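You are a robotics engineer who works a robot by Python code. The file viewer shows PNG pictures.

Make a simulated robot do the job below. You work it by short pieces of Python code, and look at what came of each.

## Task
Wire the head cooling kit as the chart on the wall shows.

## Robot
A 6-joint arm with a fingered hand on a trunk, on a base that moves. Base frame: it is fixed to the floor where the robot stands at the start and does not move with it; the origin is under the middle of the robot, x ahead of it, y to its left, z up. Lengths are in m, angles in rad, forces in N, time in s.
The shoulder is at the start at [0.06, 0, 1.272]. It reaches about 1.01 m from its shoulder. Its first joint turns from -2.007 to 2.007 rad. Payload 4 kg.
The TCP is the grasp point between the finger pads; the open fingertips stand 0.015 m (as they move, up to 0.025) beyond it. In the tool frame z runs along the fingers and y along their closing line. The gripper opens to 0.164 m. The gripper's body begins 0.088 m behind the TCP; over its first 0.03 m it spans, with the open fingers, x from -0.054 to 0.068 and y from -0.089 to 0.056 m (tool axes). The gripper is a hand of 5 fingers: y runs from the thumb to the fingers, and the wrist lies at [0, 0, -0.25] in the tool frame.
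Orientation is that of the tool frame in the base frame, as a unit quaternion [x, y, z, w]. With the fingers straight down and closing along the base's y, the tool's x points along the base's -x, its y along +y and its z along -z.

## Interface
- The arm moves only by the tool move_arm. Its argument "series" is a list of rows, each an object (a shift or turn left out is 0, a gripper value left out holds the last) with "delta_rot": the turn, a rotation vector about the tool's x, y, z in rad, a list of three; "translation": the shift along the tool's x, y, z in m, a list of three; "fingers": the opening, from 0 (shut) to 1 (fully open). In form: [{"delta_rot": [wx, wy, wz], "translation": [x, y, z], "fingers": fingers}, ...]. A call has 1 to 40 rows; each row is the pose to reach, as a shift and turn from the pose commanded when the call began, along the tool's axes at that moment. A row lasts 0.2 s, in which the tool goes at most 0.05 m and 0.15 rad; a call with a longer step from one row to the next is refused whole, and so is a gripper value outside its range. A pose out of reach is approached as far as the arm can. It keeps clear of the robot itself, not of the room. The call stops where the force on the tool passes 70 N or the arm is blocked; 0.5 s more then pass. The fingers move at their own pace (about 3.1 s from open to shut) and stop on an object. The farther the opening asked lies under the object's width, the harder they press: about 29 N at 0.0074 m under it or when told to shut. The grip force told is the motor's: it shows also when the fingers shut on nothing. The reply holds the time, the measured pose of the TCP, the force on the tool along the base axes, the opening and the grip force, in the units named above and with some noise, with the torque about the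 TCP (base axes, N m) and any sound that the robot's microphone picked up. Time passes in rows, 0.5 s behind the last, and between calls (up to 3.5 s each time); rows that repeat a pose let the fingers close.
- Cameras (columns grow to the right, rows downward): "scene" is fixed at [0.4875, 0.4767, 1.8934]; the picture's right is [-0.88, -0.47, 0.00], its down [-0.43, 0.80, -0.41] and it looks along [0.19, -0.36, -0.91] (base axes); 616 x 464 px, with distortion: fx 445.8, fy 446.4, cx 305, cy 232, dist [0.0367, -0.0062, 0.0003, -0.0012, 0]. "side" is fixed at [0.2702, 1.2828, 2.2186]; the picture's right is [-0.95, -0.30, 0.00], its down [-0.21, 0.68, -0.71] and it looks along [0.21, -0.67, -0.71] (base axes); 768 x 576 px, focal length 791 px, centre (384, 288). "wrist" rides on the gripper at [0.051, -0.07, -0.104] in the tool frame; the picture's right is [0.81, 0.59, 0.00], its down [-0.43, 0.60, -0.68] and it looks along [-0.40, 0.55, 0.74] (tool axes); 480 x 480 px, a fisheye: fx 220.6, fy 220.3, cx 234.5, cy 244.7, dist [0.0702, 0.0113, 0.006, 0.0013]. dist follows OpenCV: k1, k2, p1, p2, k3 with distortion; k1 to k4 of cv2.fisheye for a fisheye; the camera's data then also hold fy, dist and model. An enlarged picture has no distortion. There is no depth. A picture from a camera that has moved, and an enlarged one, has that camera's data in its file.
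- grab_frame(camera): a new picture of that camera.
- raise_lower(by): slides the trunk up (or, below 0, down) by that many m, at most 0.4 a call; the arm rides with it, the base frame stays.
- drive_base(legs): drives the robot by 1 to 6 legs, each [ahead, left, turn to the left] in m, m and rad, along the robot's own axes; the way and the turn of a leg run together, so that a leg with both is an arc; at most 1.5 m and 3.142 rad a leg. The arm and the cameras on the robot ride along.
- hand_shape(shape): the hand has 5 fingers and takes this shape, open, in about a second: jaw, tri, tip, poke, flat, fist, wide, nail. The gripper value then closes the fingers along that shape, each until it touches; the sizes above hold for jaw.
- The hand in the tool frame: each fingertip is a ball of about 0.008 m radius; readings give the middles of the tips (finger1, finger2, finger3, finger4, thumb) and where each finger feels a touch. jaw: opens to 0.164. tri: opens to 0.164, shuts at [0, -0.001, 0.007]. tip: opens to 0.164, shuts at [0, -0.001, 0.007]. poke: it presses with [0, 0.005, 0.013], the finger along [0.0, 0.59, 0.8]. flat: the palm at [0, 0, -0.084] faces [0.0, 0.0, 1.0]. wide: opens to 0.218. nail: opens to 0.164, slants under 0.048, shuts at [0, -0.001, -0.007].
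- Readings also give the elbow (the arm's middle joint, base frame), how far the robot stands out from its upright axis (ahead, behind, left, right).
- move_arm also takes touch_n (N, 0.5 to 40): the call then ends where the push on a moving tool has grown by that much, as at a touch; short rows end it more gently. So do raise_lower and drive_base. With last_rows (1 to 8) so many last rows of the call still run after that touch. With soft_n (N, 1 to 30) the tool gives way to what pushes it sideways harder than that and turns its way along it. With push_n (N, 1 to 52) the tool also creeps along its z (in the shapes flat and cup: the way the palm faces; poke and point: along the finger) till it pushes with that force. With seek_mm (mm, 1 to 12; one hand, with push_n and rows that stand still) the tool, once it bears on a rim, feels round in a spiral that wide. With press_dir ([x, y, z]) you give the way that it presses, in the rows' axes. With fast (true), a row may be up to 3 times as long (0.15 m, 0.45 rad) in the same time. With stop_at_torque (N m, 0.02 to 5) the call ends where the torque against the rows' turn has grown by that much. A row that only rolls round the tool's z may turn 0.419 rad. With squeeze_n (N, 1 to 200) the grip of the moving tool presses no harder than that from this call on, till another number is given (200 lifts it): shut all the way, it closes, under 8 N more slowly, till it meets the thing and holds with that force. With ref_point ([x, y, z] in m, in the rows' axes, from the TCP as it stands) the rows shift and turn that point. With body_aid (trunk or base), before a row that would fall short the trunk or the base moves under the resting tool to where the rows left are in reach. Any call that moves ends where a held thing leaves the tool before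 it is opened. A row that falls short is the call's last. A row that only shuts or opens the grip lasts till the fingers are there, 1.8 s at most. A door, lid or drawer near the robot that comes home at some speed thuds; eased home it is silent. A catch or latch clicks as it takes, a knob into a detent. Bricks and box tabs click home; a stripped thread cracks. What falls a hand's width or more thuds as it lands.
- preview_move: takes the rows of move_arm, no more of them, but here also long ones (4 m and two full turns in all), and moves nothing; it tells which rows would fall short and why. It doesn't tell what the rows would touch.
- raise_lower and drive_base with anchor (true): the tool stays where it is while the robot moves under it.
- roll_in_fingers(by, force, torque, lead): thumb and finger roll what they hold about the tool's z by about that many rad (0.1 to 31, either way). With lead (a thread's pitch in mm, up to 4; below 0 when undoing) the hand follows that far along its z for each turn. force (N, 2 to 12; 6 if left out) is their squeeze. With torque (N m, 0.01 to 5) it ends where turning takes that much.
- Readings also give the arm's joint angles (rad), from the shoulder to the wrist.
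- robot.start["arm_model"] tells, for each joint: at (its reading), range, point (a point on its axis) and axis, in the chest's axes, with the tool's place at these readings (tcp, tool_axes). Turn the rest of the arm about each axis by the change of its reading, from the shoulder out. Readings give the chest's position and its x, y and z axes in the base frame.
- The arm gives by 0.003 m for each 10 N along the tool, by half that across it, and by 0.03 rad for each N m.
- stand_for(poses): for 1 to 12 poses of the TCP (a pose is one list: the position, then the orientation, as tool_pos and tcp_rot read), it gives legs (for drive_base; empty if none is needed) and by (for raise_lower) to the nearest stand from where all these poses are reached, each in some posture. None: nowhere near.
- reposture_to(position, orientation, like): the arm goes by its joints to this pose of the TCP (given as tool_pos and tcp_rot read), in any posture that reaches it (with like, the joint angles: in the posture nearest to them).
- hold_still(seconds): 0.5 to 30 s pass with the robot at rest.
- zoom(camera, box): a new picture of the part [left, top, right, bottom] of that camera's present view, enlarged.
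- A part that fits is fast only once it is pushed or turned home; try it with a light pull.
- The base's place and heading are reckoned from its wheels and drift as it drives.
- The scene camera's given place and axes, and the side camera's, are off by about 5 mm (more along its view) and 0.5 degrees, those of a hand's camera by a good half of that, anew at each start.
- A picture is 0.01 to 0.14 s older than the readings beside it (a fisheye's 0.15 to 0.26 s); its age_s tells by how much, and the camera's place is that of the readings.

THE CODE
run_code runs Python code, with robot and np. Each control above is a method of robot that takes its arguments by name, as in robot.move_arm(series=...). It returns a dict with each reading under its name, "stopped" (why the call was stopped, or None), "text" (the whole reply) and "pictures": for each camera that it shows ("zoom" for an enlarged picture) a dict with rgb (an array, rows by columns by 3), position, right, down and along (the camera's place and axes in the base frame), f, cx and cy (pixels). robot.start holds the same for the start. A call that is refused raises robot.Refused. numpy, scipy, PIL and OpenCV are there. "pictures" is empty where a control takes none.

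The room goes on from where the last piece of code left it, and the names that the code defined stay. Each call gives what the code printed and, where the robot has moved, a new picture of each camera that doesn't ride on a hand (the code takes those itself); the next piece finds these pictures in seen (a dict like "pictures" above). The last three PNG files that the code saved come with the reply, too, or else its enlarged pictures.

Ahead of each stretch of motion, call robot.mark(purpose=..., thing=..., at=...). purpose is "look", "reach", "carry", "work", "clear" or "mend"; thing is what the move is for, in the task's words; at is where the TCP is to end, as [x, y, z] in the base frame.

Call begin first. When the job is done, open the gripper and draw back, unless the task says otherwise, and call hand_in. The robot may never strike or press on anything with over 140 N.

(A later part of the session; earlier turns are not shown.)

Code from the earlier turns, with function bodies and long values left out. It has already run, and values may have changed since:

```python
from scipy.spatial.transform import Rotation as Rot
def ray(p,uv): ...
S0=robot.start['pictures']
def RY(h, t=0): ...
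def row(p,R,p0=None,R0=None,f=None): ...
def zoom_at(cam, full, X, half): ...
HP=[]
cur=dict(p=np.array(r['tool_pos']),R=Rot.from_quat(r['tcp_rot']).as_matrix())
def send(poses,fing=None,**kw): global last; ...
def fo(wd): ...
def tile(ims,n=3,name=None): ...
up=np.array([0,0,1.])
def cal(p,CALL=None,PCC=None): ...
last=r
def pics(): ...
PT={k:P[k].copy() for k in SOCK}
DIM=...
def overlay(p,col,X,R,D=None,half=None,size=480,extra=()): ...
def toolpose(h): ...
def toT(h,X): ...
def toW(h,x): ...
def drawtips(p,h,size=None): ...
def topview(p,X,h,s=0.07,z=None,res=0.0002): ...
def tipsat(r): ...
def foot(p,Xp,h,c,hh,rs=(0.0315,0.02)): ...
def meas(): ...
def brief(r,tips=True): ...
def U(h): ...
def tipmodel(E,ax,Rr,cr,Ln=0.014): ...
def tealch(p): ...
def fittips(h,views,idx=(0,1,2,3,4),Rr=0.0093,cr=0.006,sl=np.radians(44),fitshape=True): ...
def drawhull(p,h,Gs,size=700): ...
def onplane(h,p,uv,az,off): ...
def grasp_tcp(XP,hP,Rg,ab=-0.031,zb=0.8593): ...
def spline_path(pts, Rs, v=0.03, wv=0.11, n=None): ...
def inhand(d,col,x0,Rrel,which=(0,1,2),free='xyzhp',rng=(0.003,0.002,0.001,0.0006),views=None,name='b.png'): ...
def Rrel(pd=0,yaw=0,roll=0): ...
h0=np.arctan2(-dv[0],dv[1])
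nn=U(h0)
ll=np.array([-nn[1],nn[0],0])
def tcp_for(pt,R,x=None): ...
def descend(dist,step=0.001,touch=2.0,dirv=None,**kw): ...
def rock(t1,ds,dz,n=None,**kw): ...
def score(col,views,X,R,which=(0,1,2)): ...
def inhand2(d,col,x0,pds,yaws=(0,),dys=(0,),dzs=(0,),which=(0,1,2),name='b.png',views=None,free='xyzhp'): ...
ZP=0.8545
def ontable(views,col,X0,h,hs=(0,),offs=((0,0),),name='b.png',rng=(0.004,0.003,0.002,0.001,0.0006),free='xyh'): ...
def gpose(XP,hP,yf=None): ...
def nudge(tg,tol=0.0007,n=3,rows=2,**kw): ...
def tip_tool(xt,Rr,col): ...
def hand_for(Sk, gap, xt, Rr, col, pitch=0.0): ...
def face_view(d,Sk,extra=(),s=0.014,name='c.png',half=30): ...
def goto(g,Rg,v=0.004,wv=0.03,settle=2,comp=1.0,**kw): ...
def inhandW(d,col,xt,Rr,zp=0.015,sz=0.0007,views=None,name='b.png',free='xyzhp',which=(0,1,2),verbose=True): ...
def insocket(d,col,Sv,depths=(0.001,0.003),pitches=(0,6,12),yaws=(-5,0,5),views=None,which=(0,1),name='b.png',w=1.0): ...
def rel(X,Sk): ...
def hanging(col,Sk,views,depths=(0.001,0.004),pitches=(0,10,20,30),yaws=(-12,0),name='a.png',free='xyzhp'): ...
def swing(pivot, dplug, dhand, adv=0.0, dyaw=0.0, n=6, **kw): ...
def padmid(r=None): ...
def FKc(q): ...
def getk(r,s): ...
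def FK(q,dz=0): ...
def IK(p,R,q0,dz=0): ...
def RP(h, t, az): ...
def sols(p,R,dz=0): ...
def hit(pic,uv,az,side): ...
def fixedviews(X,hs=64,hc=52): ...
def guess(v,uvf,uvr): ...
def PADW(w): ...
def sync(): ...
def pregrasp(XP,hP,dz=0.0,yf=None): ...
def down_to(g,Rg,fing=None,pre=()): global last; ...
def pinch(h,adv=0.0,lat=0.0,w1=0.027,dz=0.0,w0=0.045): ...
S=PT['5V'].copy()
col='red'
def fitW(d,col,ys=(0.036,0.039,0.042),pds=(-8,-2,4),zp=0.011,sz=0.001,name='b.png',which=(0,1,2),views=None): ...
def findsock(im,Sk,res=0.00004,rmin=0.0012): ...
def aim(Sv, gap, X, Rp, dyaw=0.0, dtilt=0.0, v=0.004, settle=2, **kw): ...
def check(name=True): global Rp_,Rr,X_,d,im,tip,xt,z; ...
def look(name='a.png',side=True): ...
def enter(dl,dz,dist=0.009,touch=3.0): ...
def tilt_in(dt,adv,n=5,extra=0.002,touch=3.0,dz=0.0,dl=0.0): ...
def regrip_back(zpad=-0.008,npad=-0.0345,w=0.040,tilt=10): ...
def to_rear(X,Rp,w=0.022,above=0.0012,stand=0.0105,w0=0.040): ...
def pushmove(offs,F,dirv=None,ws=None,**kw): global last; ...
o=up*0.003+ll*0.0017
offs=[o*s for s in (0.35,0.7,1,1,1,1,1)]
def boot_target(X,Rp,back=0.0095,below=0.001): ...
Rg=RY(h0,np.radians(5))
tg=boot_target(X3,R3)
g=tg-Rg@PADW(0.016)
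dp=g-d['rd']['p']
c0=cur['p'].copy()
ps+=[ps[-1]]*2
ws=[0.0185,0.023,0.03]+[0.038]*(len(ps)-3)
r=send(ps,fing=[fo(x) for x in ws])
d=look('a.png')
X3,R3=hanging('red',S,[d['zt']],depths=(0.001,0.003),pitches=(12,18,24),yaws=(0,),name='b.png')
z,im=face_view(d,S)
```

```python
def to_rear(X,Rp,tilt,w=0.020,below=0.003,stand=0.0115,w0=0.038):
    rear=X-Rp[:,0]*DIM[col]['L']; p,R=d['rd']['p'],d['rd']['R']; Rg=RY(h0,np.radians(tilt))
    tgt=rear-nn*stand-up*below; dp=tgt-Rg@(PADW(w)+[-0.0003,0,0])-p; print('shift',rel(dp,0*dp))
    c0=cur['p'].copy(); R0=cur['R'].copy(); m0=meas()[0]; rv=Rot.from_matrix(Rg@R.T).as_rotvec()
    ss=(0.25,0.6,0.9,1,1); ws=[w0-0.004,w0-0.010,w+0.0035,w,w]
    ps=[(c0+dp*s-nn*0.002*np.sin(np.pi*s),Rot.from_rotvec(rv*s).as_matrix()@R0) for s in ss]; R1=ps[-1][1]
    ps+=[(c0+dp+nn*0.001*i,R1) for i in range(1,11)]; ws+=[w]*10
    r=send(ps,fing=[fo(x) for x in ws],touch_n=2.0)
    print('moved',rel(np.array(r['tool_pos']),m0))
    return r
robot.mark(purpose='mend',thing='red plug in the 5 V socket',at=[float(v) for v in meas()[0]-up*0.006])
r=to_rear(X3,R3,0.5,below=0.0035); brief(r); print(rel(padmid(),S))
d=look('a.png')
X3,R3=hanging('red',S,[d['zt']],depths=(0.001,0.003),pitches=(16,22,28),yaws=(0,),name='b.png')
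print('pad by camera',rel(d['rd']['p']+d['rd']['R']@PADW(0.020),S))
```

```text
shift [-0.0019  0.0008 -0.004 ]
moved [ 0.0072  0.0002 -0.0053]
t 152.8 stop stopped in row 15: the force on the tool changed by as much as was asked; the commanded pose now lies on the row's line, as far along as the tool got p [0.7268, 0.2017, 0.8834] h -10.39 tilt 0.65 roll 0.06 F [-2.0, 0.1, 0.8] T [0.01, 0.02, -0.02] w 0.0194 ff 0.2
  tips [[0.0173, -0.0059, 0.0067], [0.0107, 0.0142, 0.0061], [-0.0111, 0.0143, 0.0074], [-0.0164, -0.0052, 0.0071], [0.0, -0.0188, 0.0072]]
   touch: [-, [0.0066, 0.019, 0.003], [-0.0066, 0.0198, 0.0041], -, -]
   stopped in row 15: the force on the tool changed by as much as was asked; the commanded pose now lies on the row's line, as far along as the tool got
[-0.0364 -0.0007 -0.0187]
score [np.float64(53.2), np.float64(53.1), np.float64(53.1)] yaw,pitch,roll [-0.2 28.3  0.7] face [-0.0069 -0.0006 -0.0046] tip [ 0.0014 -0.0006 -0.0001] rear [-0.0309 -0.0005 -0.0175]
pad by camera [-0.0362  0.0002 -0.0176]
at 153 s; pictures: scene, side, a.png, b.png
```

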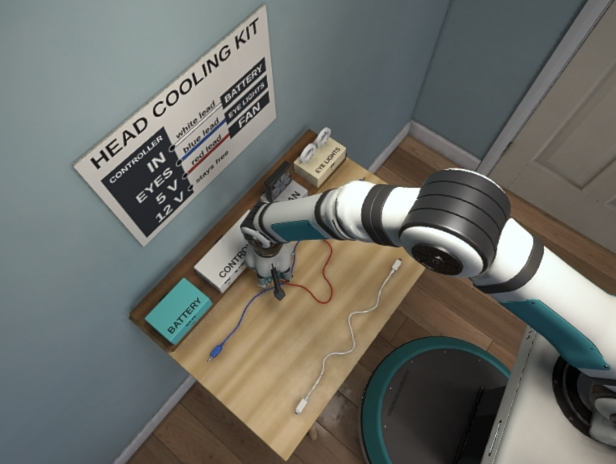

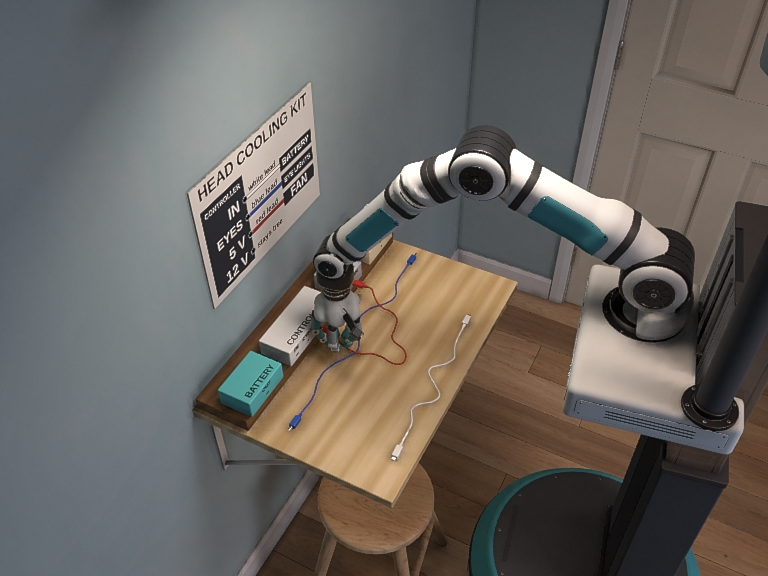

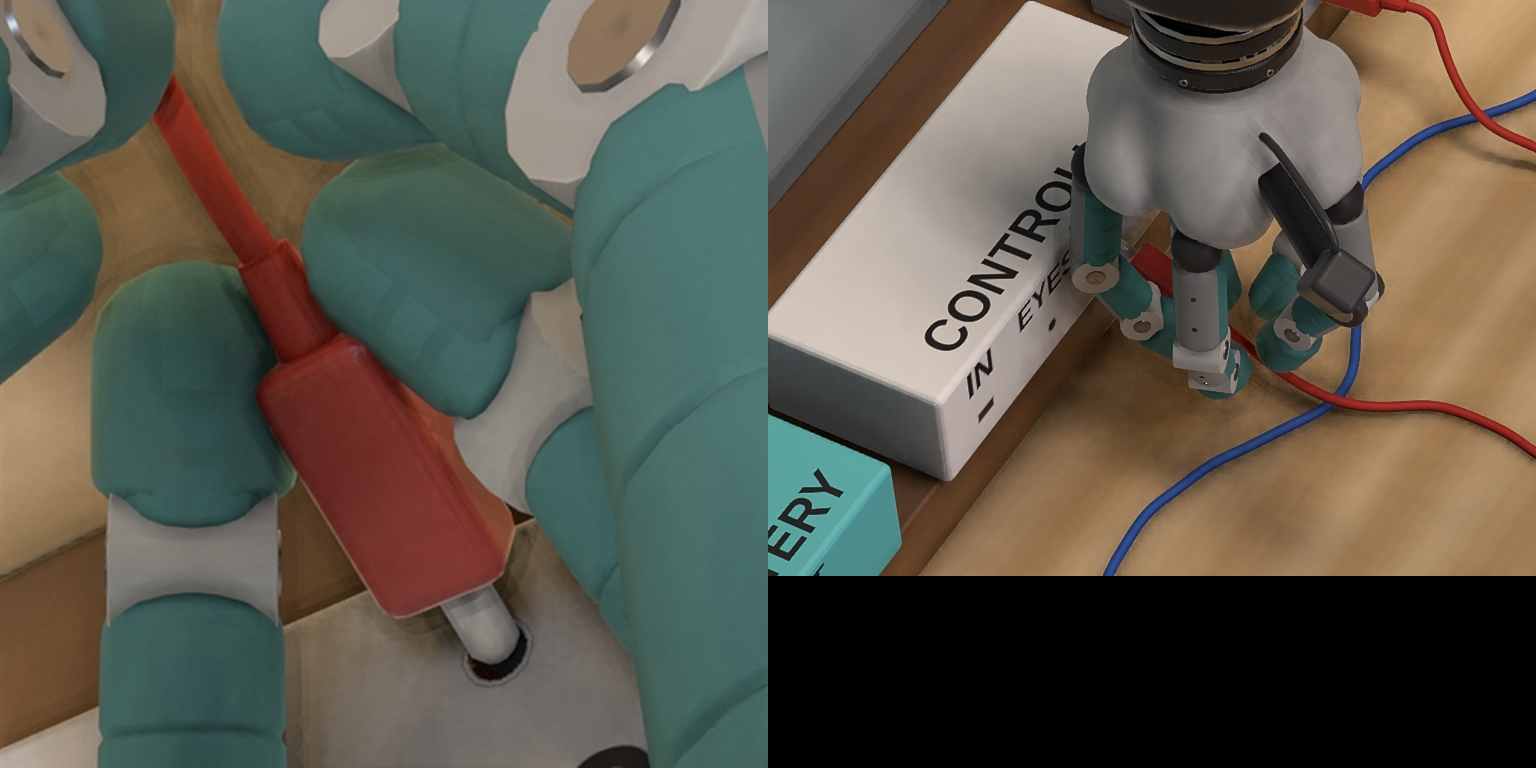

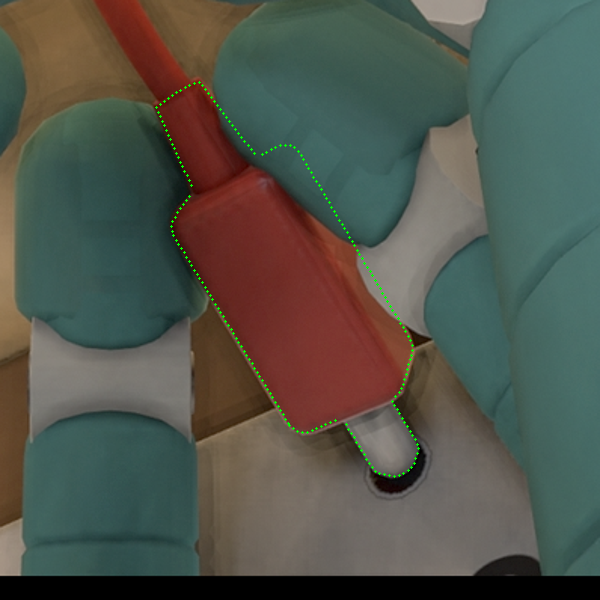

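```python
def lift_push(dz,dl,dtilt,F,n=9,hold=3,w=None,wpad=0.020):
    global last
    p0=cur['p'].copy(); R0=cur['R'].copy(); m0=meas()[0]; pad=R0@PADW(wpad); rows=[]
    ss=list((1-np.cos(np.pi*(0.15+0.85*np.arange(1,n+1)/n)))/2)+[1]*hold
    for s in ss:
        Q=Rot.from_rotvec(-ll*dtilt*min(1,1.5*s)).as_matrix(); o=up*dz*s+ll*dl*s+pad-Q@pad
        rows.append(row(p0+o,Q@R0,f=None if w is None else fo(w)))
    Rm=Rot.from_rotvec(-ll*dtilt*0.5).as_matrix()
    r=robot.move_arm(series=rows,push_n=F,press_dir=[float(v) for v in R0.T@nn]); last=r
    cur['p']=p0+o+nn*((np.array(r['tool_pos'])-m0-o)@nn); cur['R']=Q@R0
    return r
def rearcheck(depths=(0.002,0.004),pitches=(-4,2,8),w=0.02):
    global d,X3,R3,z,im
    d=look('a.png')
    X3,R3=hanging(col,S,[d['zt']],depths=depths,pitches=pitches,yaws=(0,),name='b.png')
    print('pad by readings',rel(padmid(),S),'by camera',rel(d['rd']['p']+d['rd']['R']@PADW(w),S))
    z,im=face_view(d,S)
robot.mark(purpose='work',thing='red plug into the controller 5 V socket',at=[float(v) for v in meas()[0]+up*0.019])
r=lift_push(0.020,0.0,np.radians(7),3.5,n=11); brief(r)
rearcheck()
```

```text
t 156.0 stop None p [0.7248, 0.2026, 0.9013] h -10.5 tilt 7.08 roll 0.08 F [-4.2, 0.6, -1.4] T [0.0, 0.08, 0.0] w 0.0202 ff 0.1
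  tips [[0.0173, -0.0059, 0.0067], [0.0111, 0.015, 0.0064], [-0.0109, 0.015, 0.0067], [-0.0164, -0.0052, 0.0071], [0.0, -0.0188, 0.0072]]
   mean force: [-3.7, 0.6, -1.2]
   touch: [-, [0.0066, 0.0179, 0.0082], [-0.0077, 0.0194, 0.007], -, -]
score [np.float64(30.5), np.float64(30.4), np.float64(30.3)] yaw,pitch,roll [ 2.4  1.6 -0. ] face [-0.0058  0.0007 -0.0005] tip [ 0.0037  0.0011 -0.0002] rear [-0.033  -0.0005 -0.0012]
pad by readings [-0.0372  0.0001  0.0011] by camera [-0.0383  0.0006  0.0009]
at 156 s; pictures: scene, side, a.png, b.png, c.png
```

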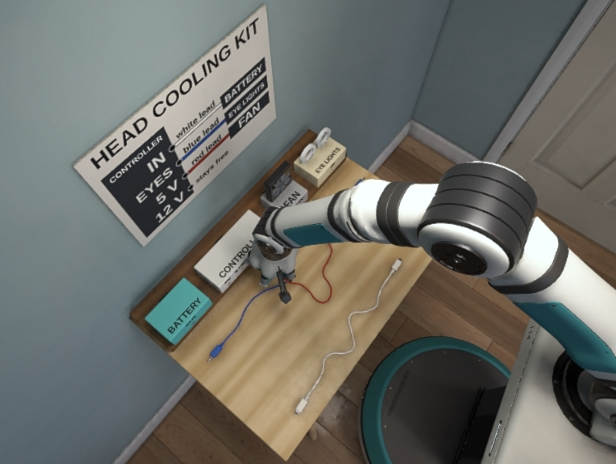

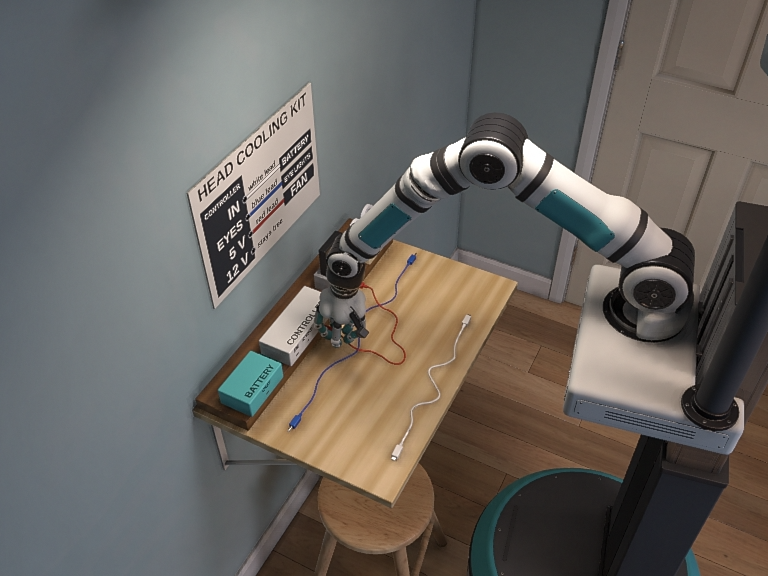

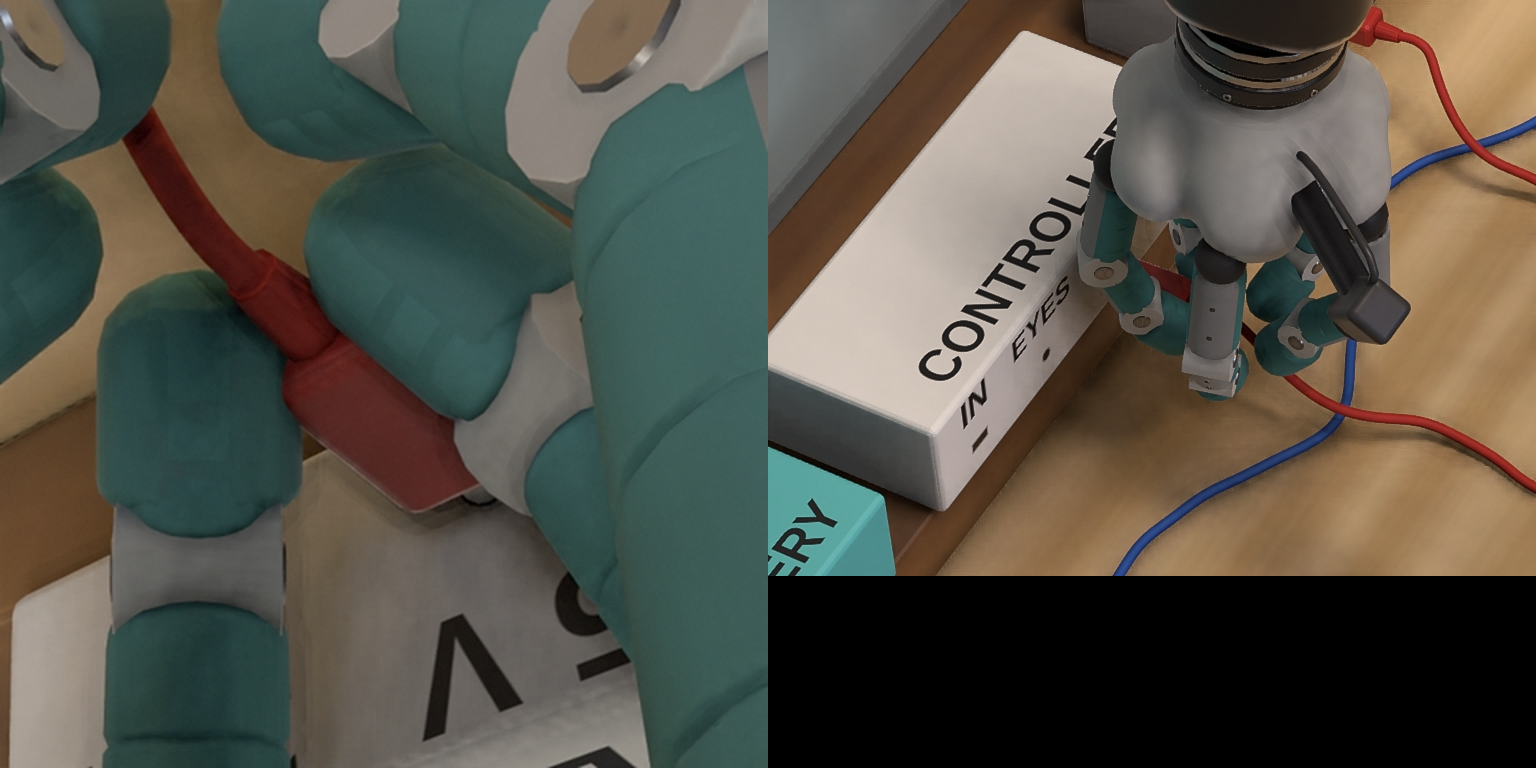

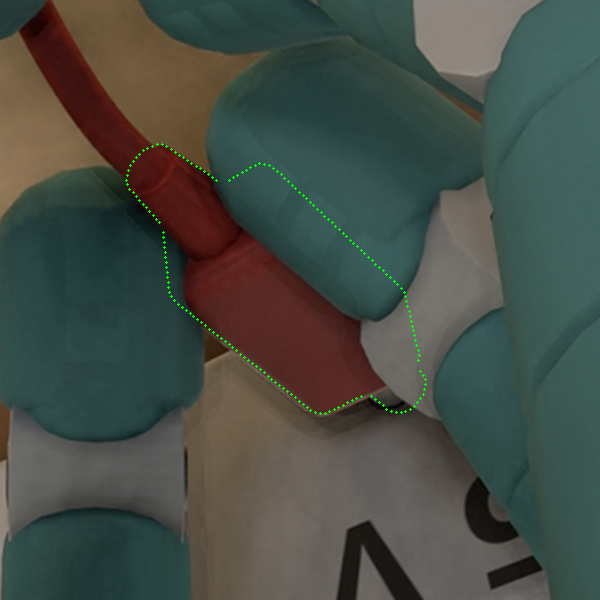

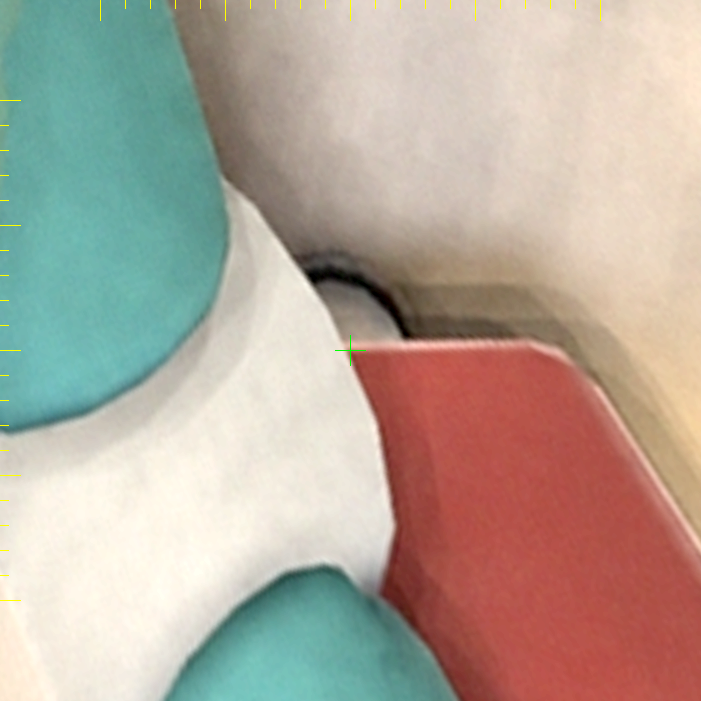

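```python
robot.mark(purpose='work',thing='red plug into the controller 5 V socket',at=[float(v) for v in meas()[0]+nn*0.007])
o=up*0.0004+ll*0.001
r=pushmove([o*0.5]+[o]*10,15,ws=[0.0165]*11); brief(r)
rearcheck(depths=(0.004,0.009),pitches=(0,),w=0.0165)
```

```text
t 158.6 stop None p [0.7337, 0.2018, 0.9026] h -10.57 tilt 6.91 roll 0.07 F [-12.9, 2.0, 0.1] T [0.0, 0.02, 0.0] w 0.0136 ff 0.7
  tips [[0.0117, -0.0063, 0.0066], [0.0088, 0.0052, 0.0037], [-0.0088, 0.0052, 0.004], [-0.012, -0.0058, 0.0056], [-0.0009, -0.0173, 0.0082]]
   mean force: [-11.01, 1.72, 0.59]
   touch: [-, [0.0081, 0.0089, 0.0023], [-0.0087, 0.009, 0.0034], -, -]
score [np.float64(27.6), np.float64(26.9)] yaw,pitch,roll [ 2.5 -0.8  0.1] face [-0.0015 -0.0008 -0.002 ] tip [ 0.008  -0.0004 -0.0021] rear [-0.0287 -0.002  -0.0016]
pad by readings [-0.0384  0.0008  0.0039] by camera [-0.0302  0.0009  0.0006]
at 159 s; pictures: scene, side, a.png, b.png, c.png
```

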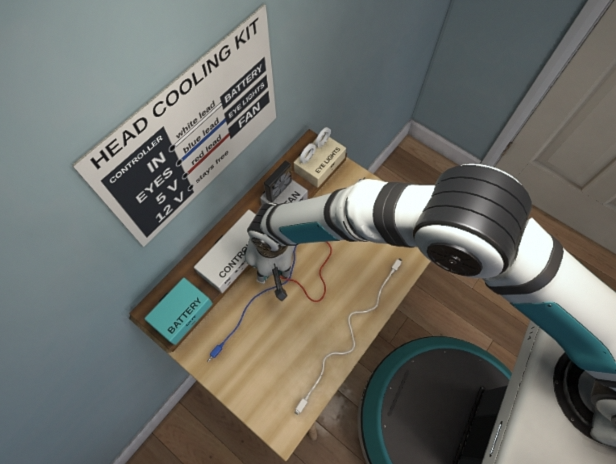

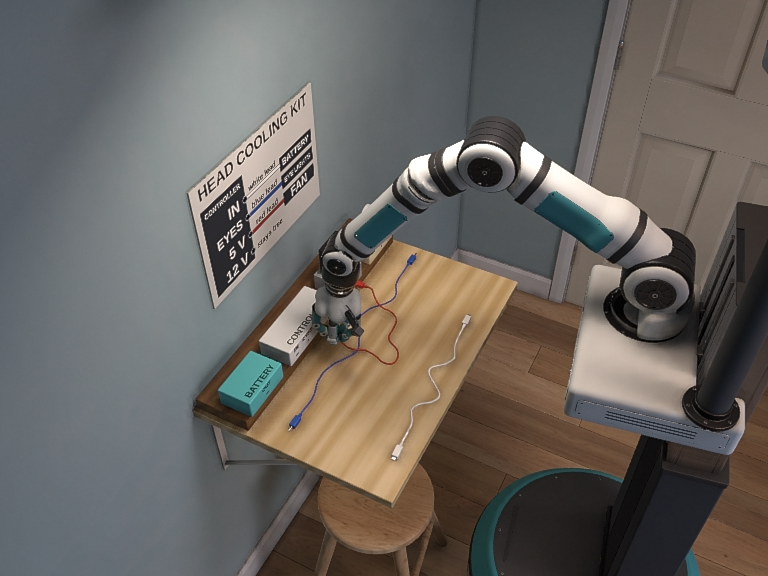

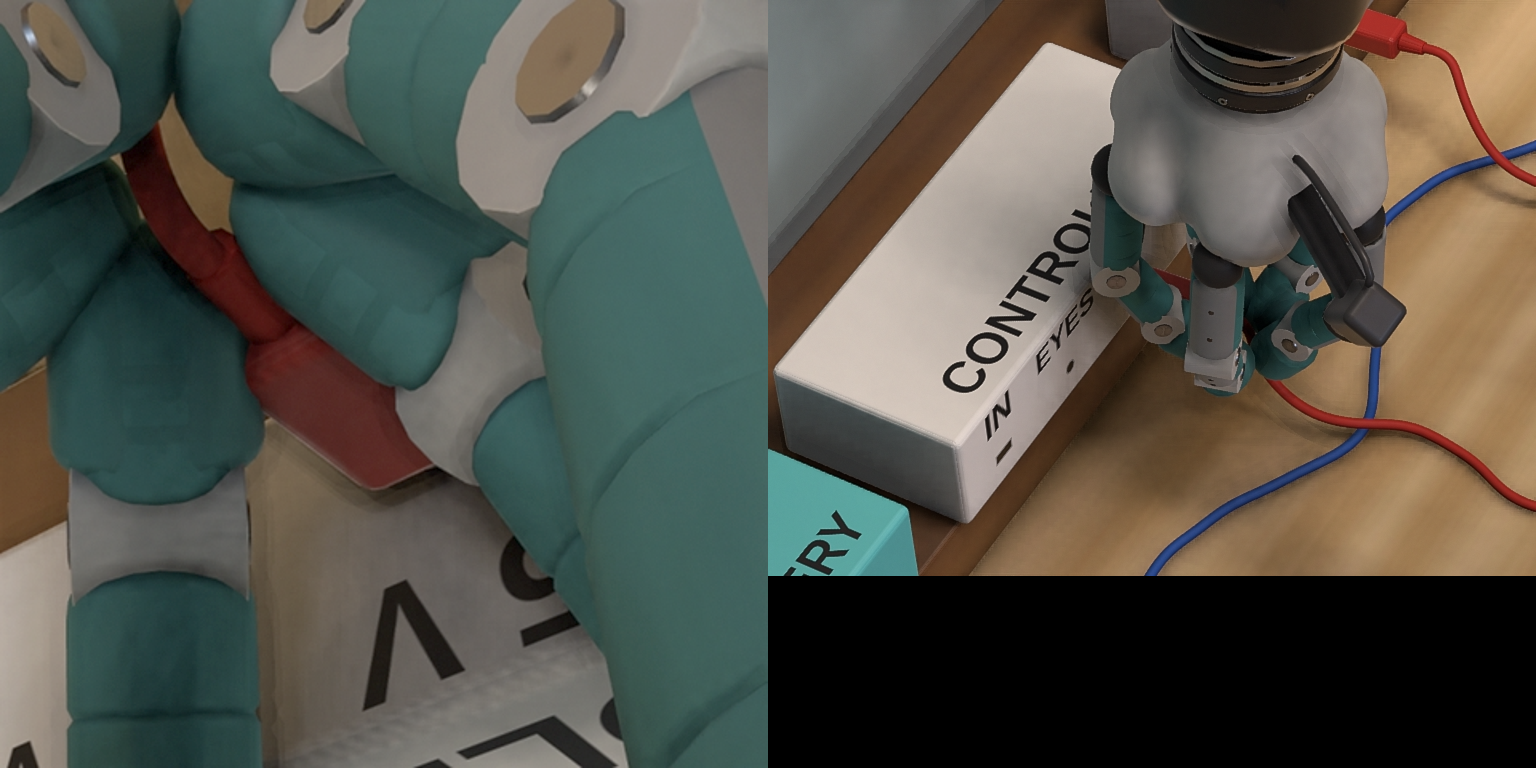

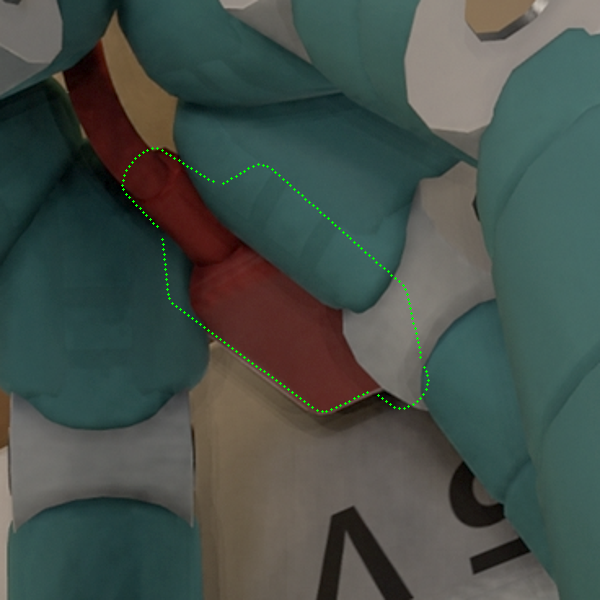

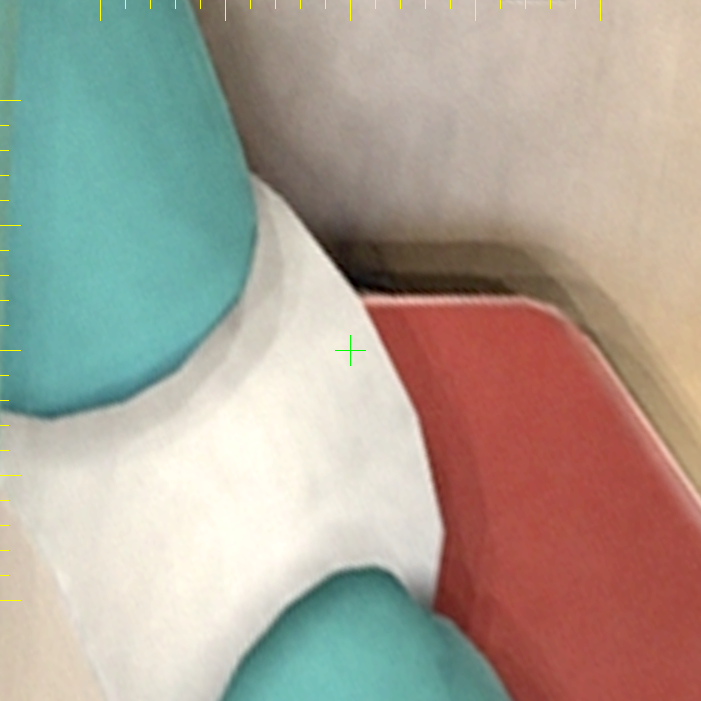

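```python
r=pushmove([up*0]*8,19); brief(r)
rearcheck(depths=(0.006,0.009),pitches=(0,),w=0.0165)
```

```text
t 160.0 stop stopped in row 5: the held thing left the tool; the commanded pose is now the measured one p [0.7367, 0.2002, 0.9001] h -10.57 tilt 6.59 roll 0.04 F [-6.6, 1.1, 0.0] T [0.02, 0.02, -0.02] w 0.0171 ff 0.1
  tips [[0.0155, -0.0053, 0.0072], [0.0129, 0.0153, 0.0081], [-0.013, 0.0096, 0.0059], [-0.0152, -0.005, 0.0066], [-0.0008, -0.017, 0.0057]]
   mean force: [-12.62, 2.14, 0.13]
   touch: [-, [0.0063, 0.0157, 0.0077], [-0.0069, 0.013, 0.0066], -, -]
   heard: snap
   stopped in row 5: the held thing left the tool; the commanded pose is now the measured one
score [np.float64(34.6), np.float64(34.2)] yaw,pitch,roll [2.4 0.4 0. ] face [-0.0029  0.0005  0.0016] tip [0.0066 0.0009 0.0017] rear [-0.03   -0.0006  0.0014]
pad by readings [-0.0276 -0.0003 -0.0009] by camera [-0.0278 -0.0003 -0.0007]
at 160 s; pictures: scene, side, a.png, b.png, c.png
```

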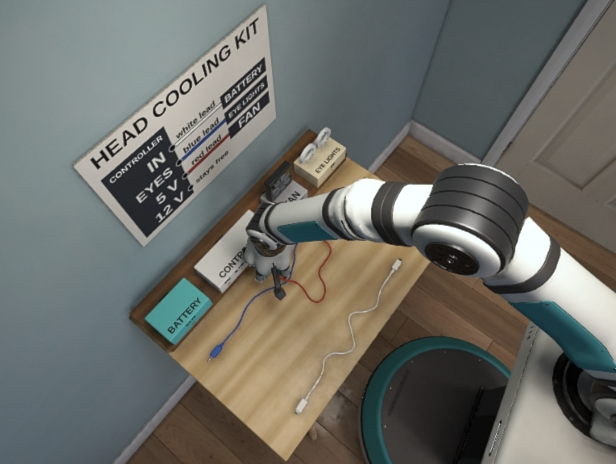

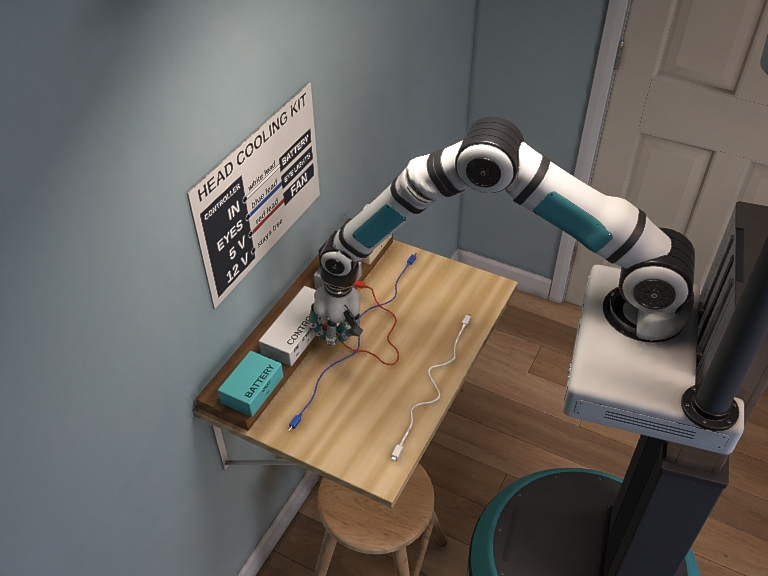

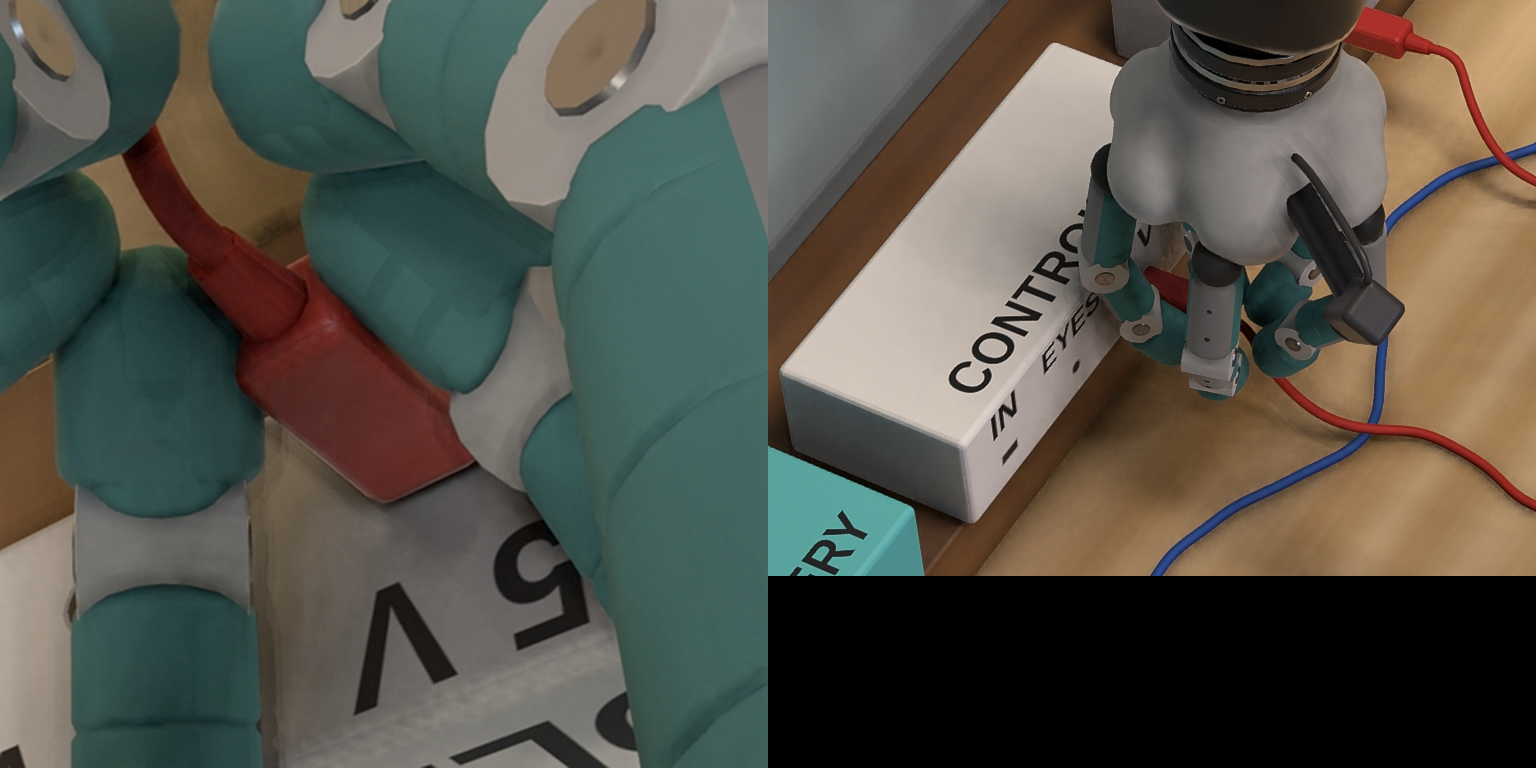

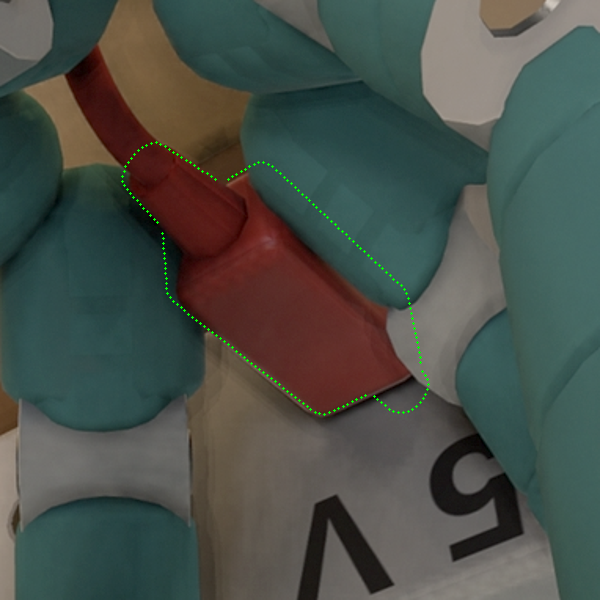

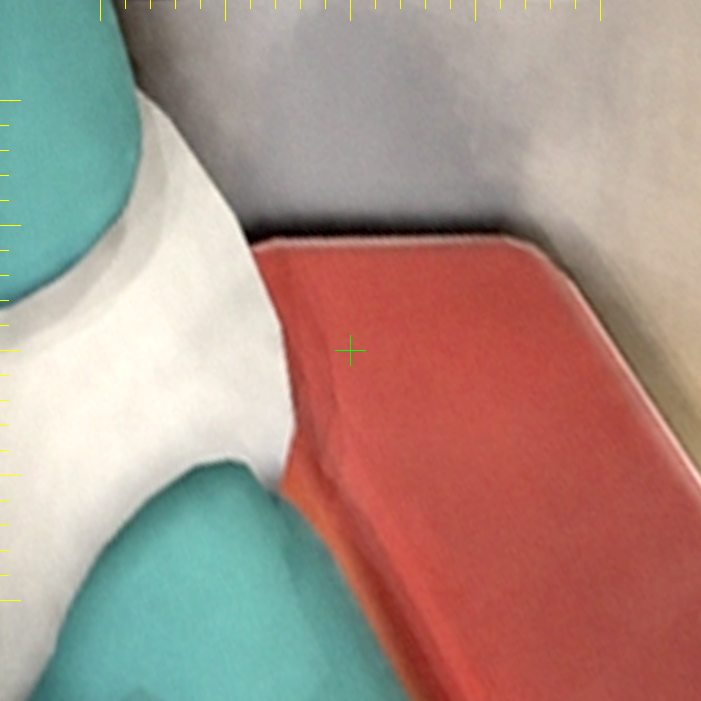

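```python
def pullcheck(back=(0.002,0.004,0.006,0.007,0.007,0.007,0.007),w=None):
    c0=cur['p'].copy(); R0=cur['R'].copy()
    r=send([(c0-nn*b,R0) for b in back],fing=None if w is None else fo(w)); brief(r); print('pad',rel(padmid(),S))
    return r
robot.mark(purpose='work',thing='light pull on the red plug in the 5 V socket',at=[float(v) for v in meas()[0]-nn*0.004])
r=pullcheck(back=(0.001,0.002,0.003,0.004,0.004,0.004,0.004))
d=look('a.png'); z,im=face_view(d,S)
```

```text
t 162.0 stop None p [0.7362, 0.2015, 0.9018] h -10.5 tilt 6.83 roll 0.14 F [4.1, -0.1, -0.4] T [-0.03, 0.0, 0.0] w 0.0175 ff 0.0
  tips [[0.0159, -0.0043, 0.0072], [0.0121, 0.0159, 0.0085], [-0.0123, 0.0154, 0.0076], [-0.0152, -0.005, 0.0066], [0.0011, -0.0152, 0.0061]]
   mean force: [2.37, -0.64, -0.77]
   touch: [-, [0.0067, 0.0159, 0.0085], [-0.007, 0.016, 0.0082], -, -]
pad [-0.025   0.0009  0.0002]
at 162 s; pictures: scene, side, a.png, c.png
```

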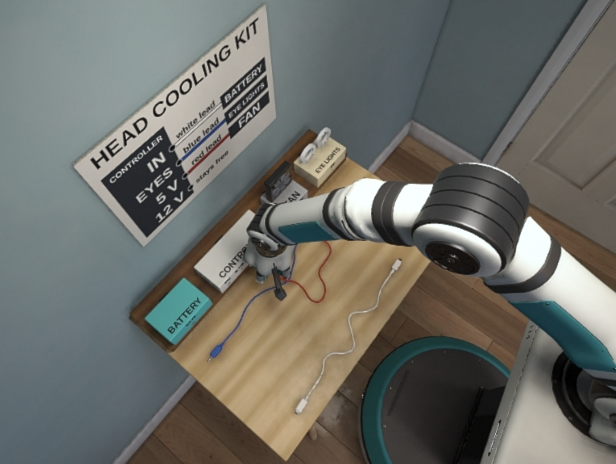

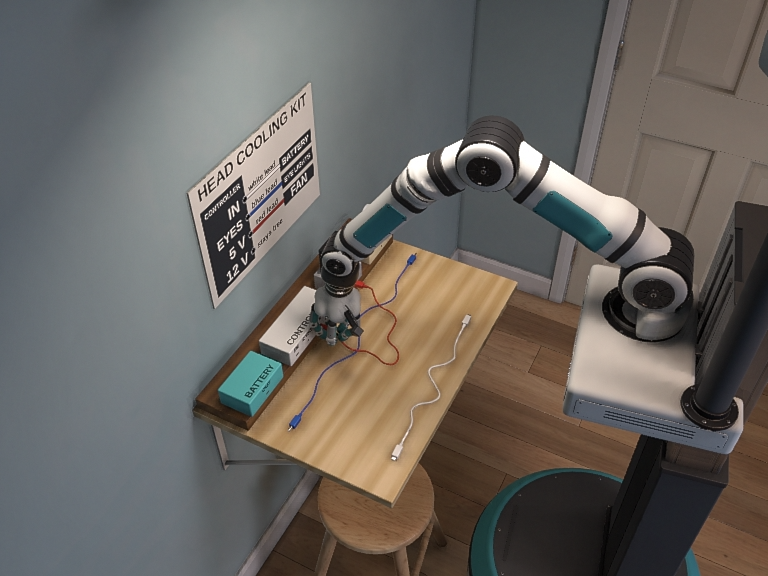

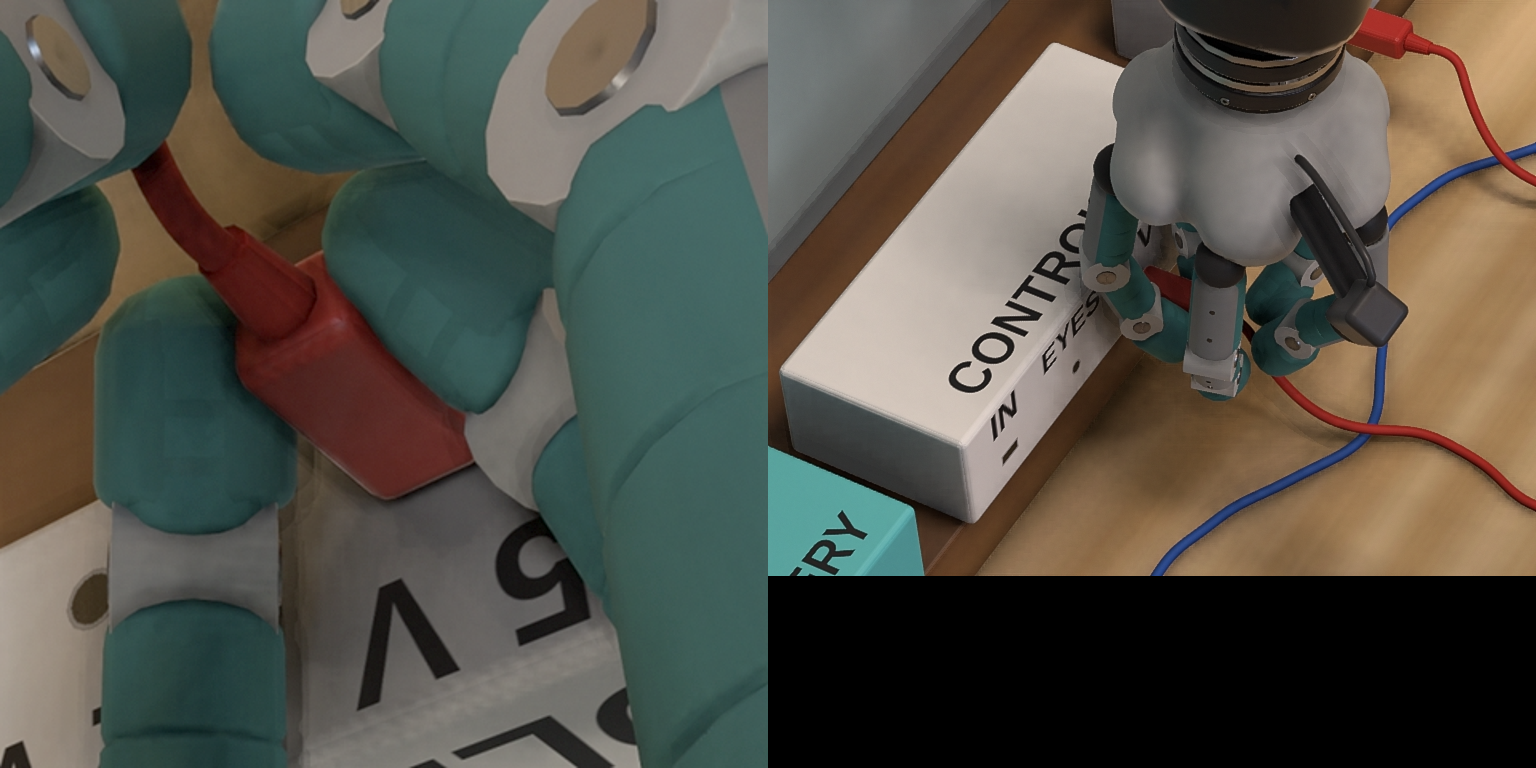

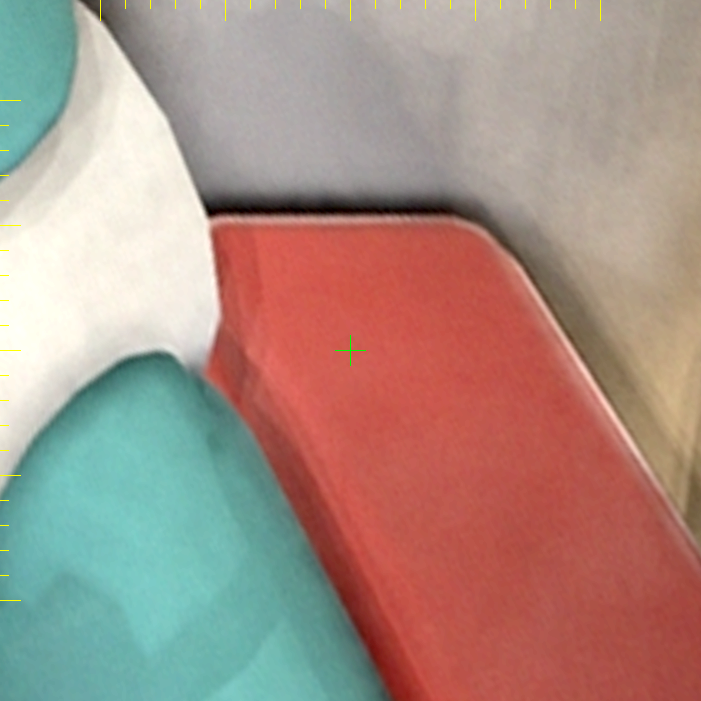

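```python
hb=np.radians(-100); X0=np.array([0.6528,-0.0969,ZP])+U(hb)*0.0375
vs=fixedviews(X0)
XbR,hbR=ontable(vs,'blue',X0,hb,hs=(0,),name='b.png')
print('distance to eye face',rel(XbR,PT['eye']),rel(XbR-U(hbR)*0.045,PT['eye']))
vv=[zoom_at('side',S0['side'],np.array([0.68,0.02,0.87]),110),zoom_at('scene',S0['scene'],np.array([0.68,0.02,0.87]),90)]
tile([v['rgb'] for v in vv],2,'a.png')
```

```text
on table [ 0.6468 -0.1342  0.8545] -99.2 score 31.2
distance to eye face [-0.0697 -0.0431 -0.0411] [-0.0705  0.0019 -0.0411]
at 162 s; pictures: b.png, a.png
```

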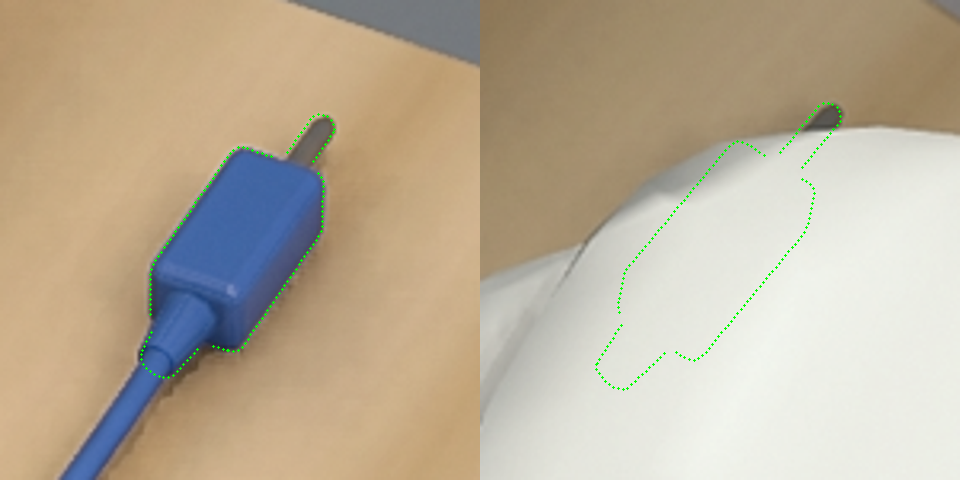

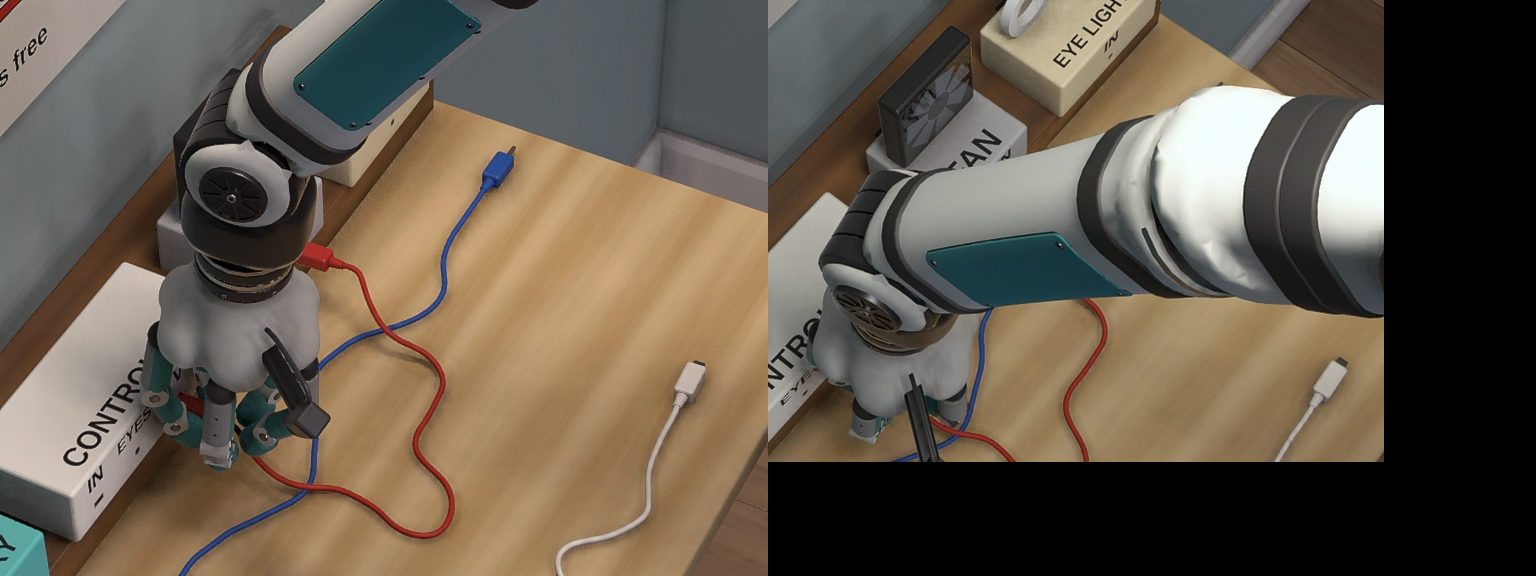

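```python
def hitp(hp,pic,uv,az,side):
    p,R=toolpose(hp); q=cal(pic); o,dd=ray(q,uv); o=(o-p)@R; dt=dd@R
    a=np.radians(az); er=np.array([np.cos(a),np.sin(a),0]); et=np.array([-np.sin(a),np.cos(a),0])
    s=np.sign(o@et)*side; t=(s-o@et)/(dt@et); X=o+t*dt
    return np.round([X@er,X[2]],4)
for hp in HP[-14:]:
    print(np.round(hp['rd']['p'],4),np.round(hp['rd']['tips'][0],4))
hp=[h for h in HP if 'zs' in h and abs(h['rd']['tips'][0][0]-0.0272)<1e-5][-1]
print('PIP',hitp(hp,hp['zs'],(1090-768,270),54,0.008),'DIP',hitp(hp,hp['zs'],(1118-768,318),54,0.008),'outer',hitp(hp,hp['zs'],(1066-768,262),54,0.008))
```

```text
[0.7268 0.2031 0.9053] [ 0.02   -0.0068  0.006 ]
[0.7276 0.2025 0.9069] [ 0.02   -0.0068  0.006 ]
[0.7301 0.2008 0.9055] [ 0.02   -0.0068  0.006 ]
[0.7305 0.2013 0.9022] [ 0.02   -0.0068  0.006 ]
[0.7197 0.2025 0.8889] [ 0.0272 -0.008   0.007 ]
[0.7211 0.2024 0.8906] [ 0.0185 -0.0053  0.0076]
[0.7215 0.2037 0.904 ] [ 0.0185 -0.0053  0.0076]
[0.734  0.2021 0.9076] [ 0.0157 -0.0047  0.0073]
[0.7197 0.2027 0.8887] [ 0.0256 -0.007   0.0071]
[0.7268 0.2024 0.8848] [ 0.0173 -0.0059  0.0067]
[0.7242 0.2033 0.9016] [ 0.0173 -0.0059  0.0067]
[0.7336 0.2019 0.9015] [ 0.0117 -0.0063  0.0066]
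[0.7357 0.2002 0.9002] [ 0.0155 -0.0053  0.0072]
[0.7357 0.2022 0.9013] [ 0.0159 -0.0043  0.0072]
PIP [ 0.0576 -0.0386] DIP [ 0.0449 -0.0085] outer [ 0.0667 -0.0438]
at 162 s; pictures: none, as the robot has not moved
```

```python
def release(w=0.042):
    c0=cur['p'].copy(); R0=cur['R'].copy()
    ps=[(c0-nn*0.003,R0),(c0-nn*0.008,R0),(c0-nn*0.013,R0),(c0-nn*0.017+up*0.006,R0),(c0-nn*0.021+up*0.020,R0),(c0-nn*0.024+up*0.036,R0)]
    return send(ps,fing=[fo(x) for x in (0.026,0.035,w,w,w,w)])
def resync():
    cur['p']=d['rd']['p']*0.5+meas()[0]*0.5 if np.linalg.norm(d['rd']['p']-meas()[0])<0.004 else meas()[0]
    cur['R']=meas()[1]
YF=0.0475
sync()
robot.mark(purpose='clear',thing='red plug in the 5 V socket',at=[float(v) for v in cur['p']-nn*0.024+up*0.036])
r=release(); brief(r,False)
col='blue'; XP,hP=XbR,hbR
g,Rg=pregrasp(XP,hP,dz=0.022); g=g-nn*0.003
robot.mark(purpose='reach',thing='right plug of the blue lead',at=[float(v) for v in g])
mid=np.array([0.665,0.06,0.955])
ps=spline_path([mid,g+[-0.003,0.008,0.028],g],[RY(np.radians(-55),0),Rg,Rg],v=0.032); ps+=[ps[-1]]*2
print(len(ps)); r=send(ps); brief(r); print(g)
d=look('a.png')
X_,h_=ontable([d['zt']],col,XP,hP,offs=((0,0),(0.002,0),(-0.002,0)),name='b.png'); print(toT(d,X_), d['rd']['p'])
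```

```text
t 164.3 stop None p [0.7105, 0.2057, 0.9396] h -10.4 tilt 6.84 roll -0.03 F [-0.6, 0.4, -0.5] T [-0.02, 0.01, 0.02] w 0.0417 ff 0.1
18
t 168.7 stop None p [0.6496, -0.0864, 0.8891] h -99.3 tilt -4.48 roll -0.02 F [0.0, 0.8, 0.2] T [-0.02, -0.02, -0.03] w 0.0417 ff 0.0
  tips [[0.0281, -0.0088, 0.0073], [0.0172, 0.023, 0.0061], [-0.0166, 0.0235, 0.0072], [-0.0266, -0.0095, 0.0068], [0.0005, -0.0294, 0.0068]]
   mean force: [0.14, 0.1, -0.01]
[ 0.6513 -0.0876  0.8892]
on table [ 0.6484 -0.1325  0.8545] -99.3 score 44.1
[0.0066 0.0472 0.0312] [ 0.6491 -0.0873  0.8892]
at 169 s; pictures: scene, side, a.png, b.png
```

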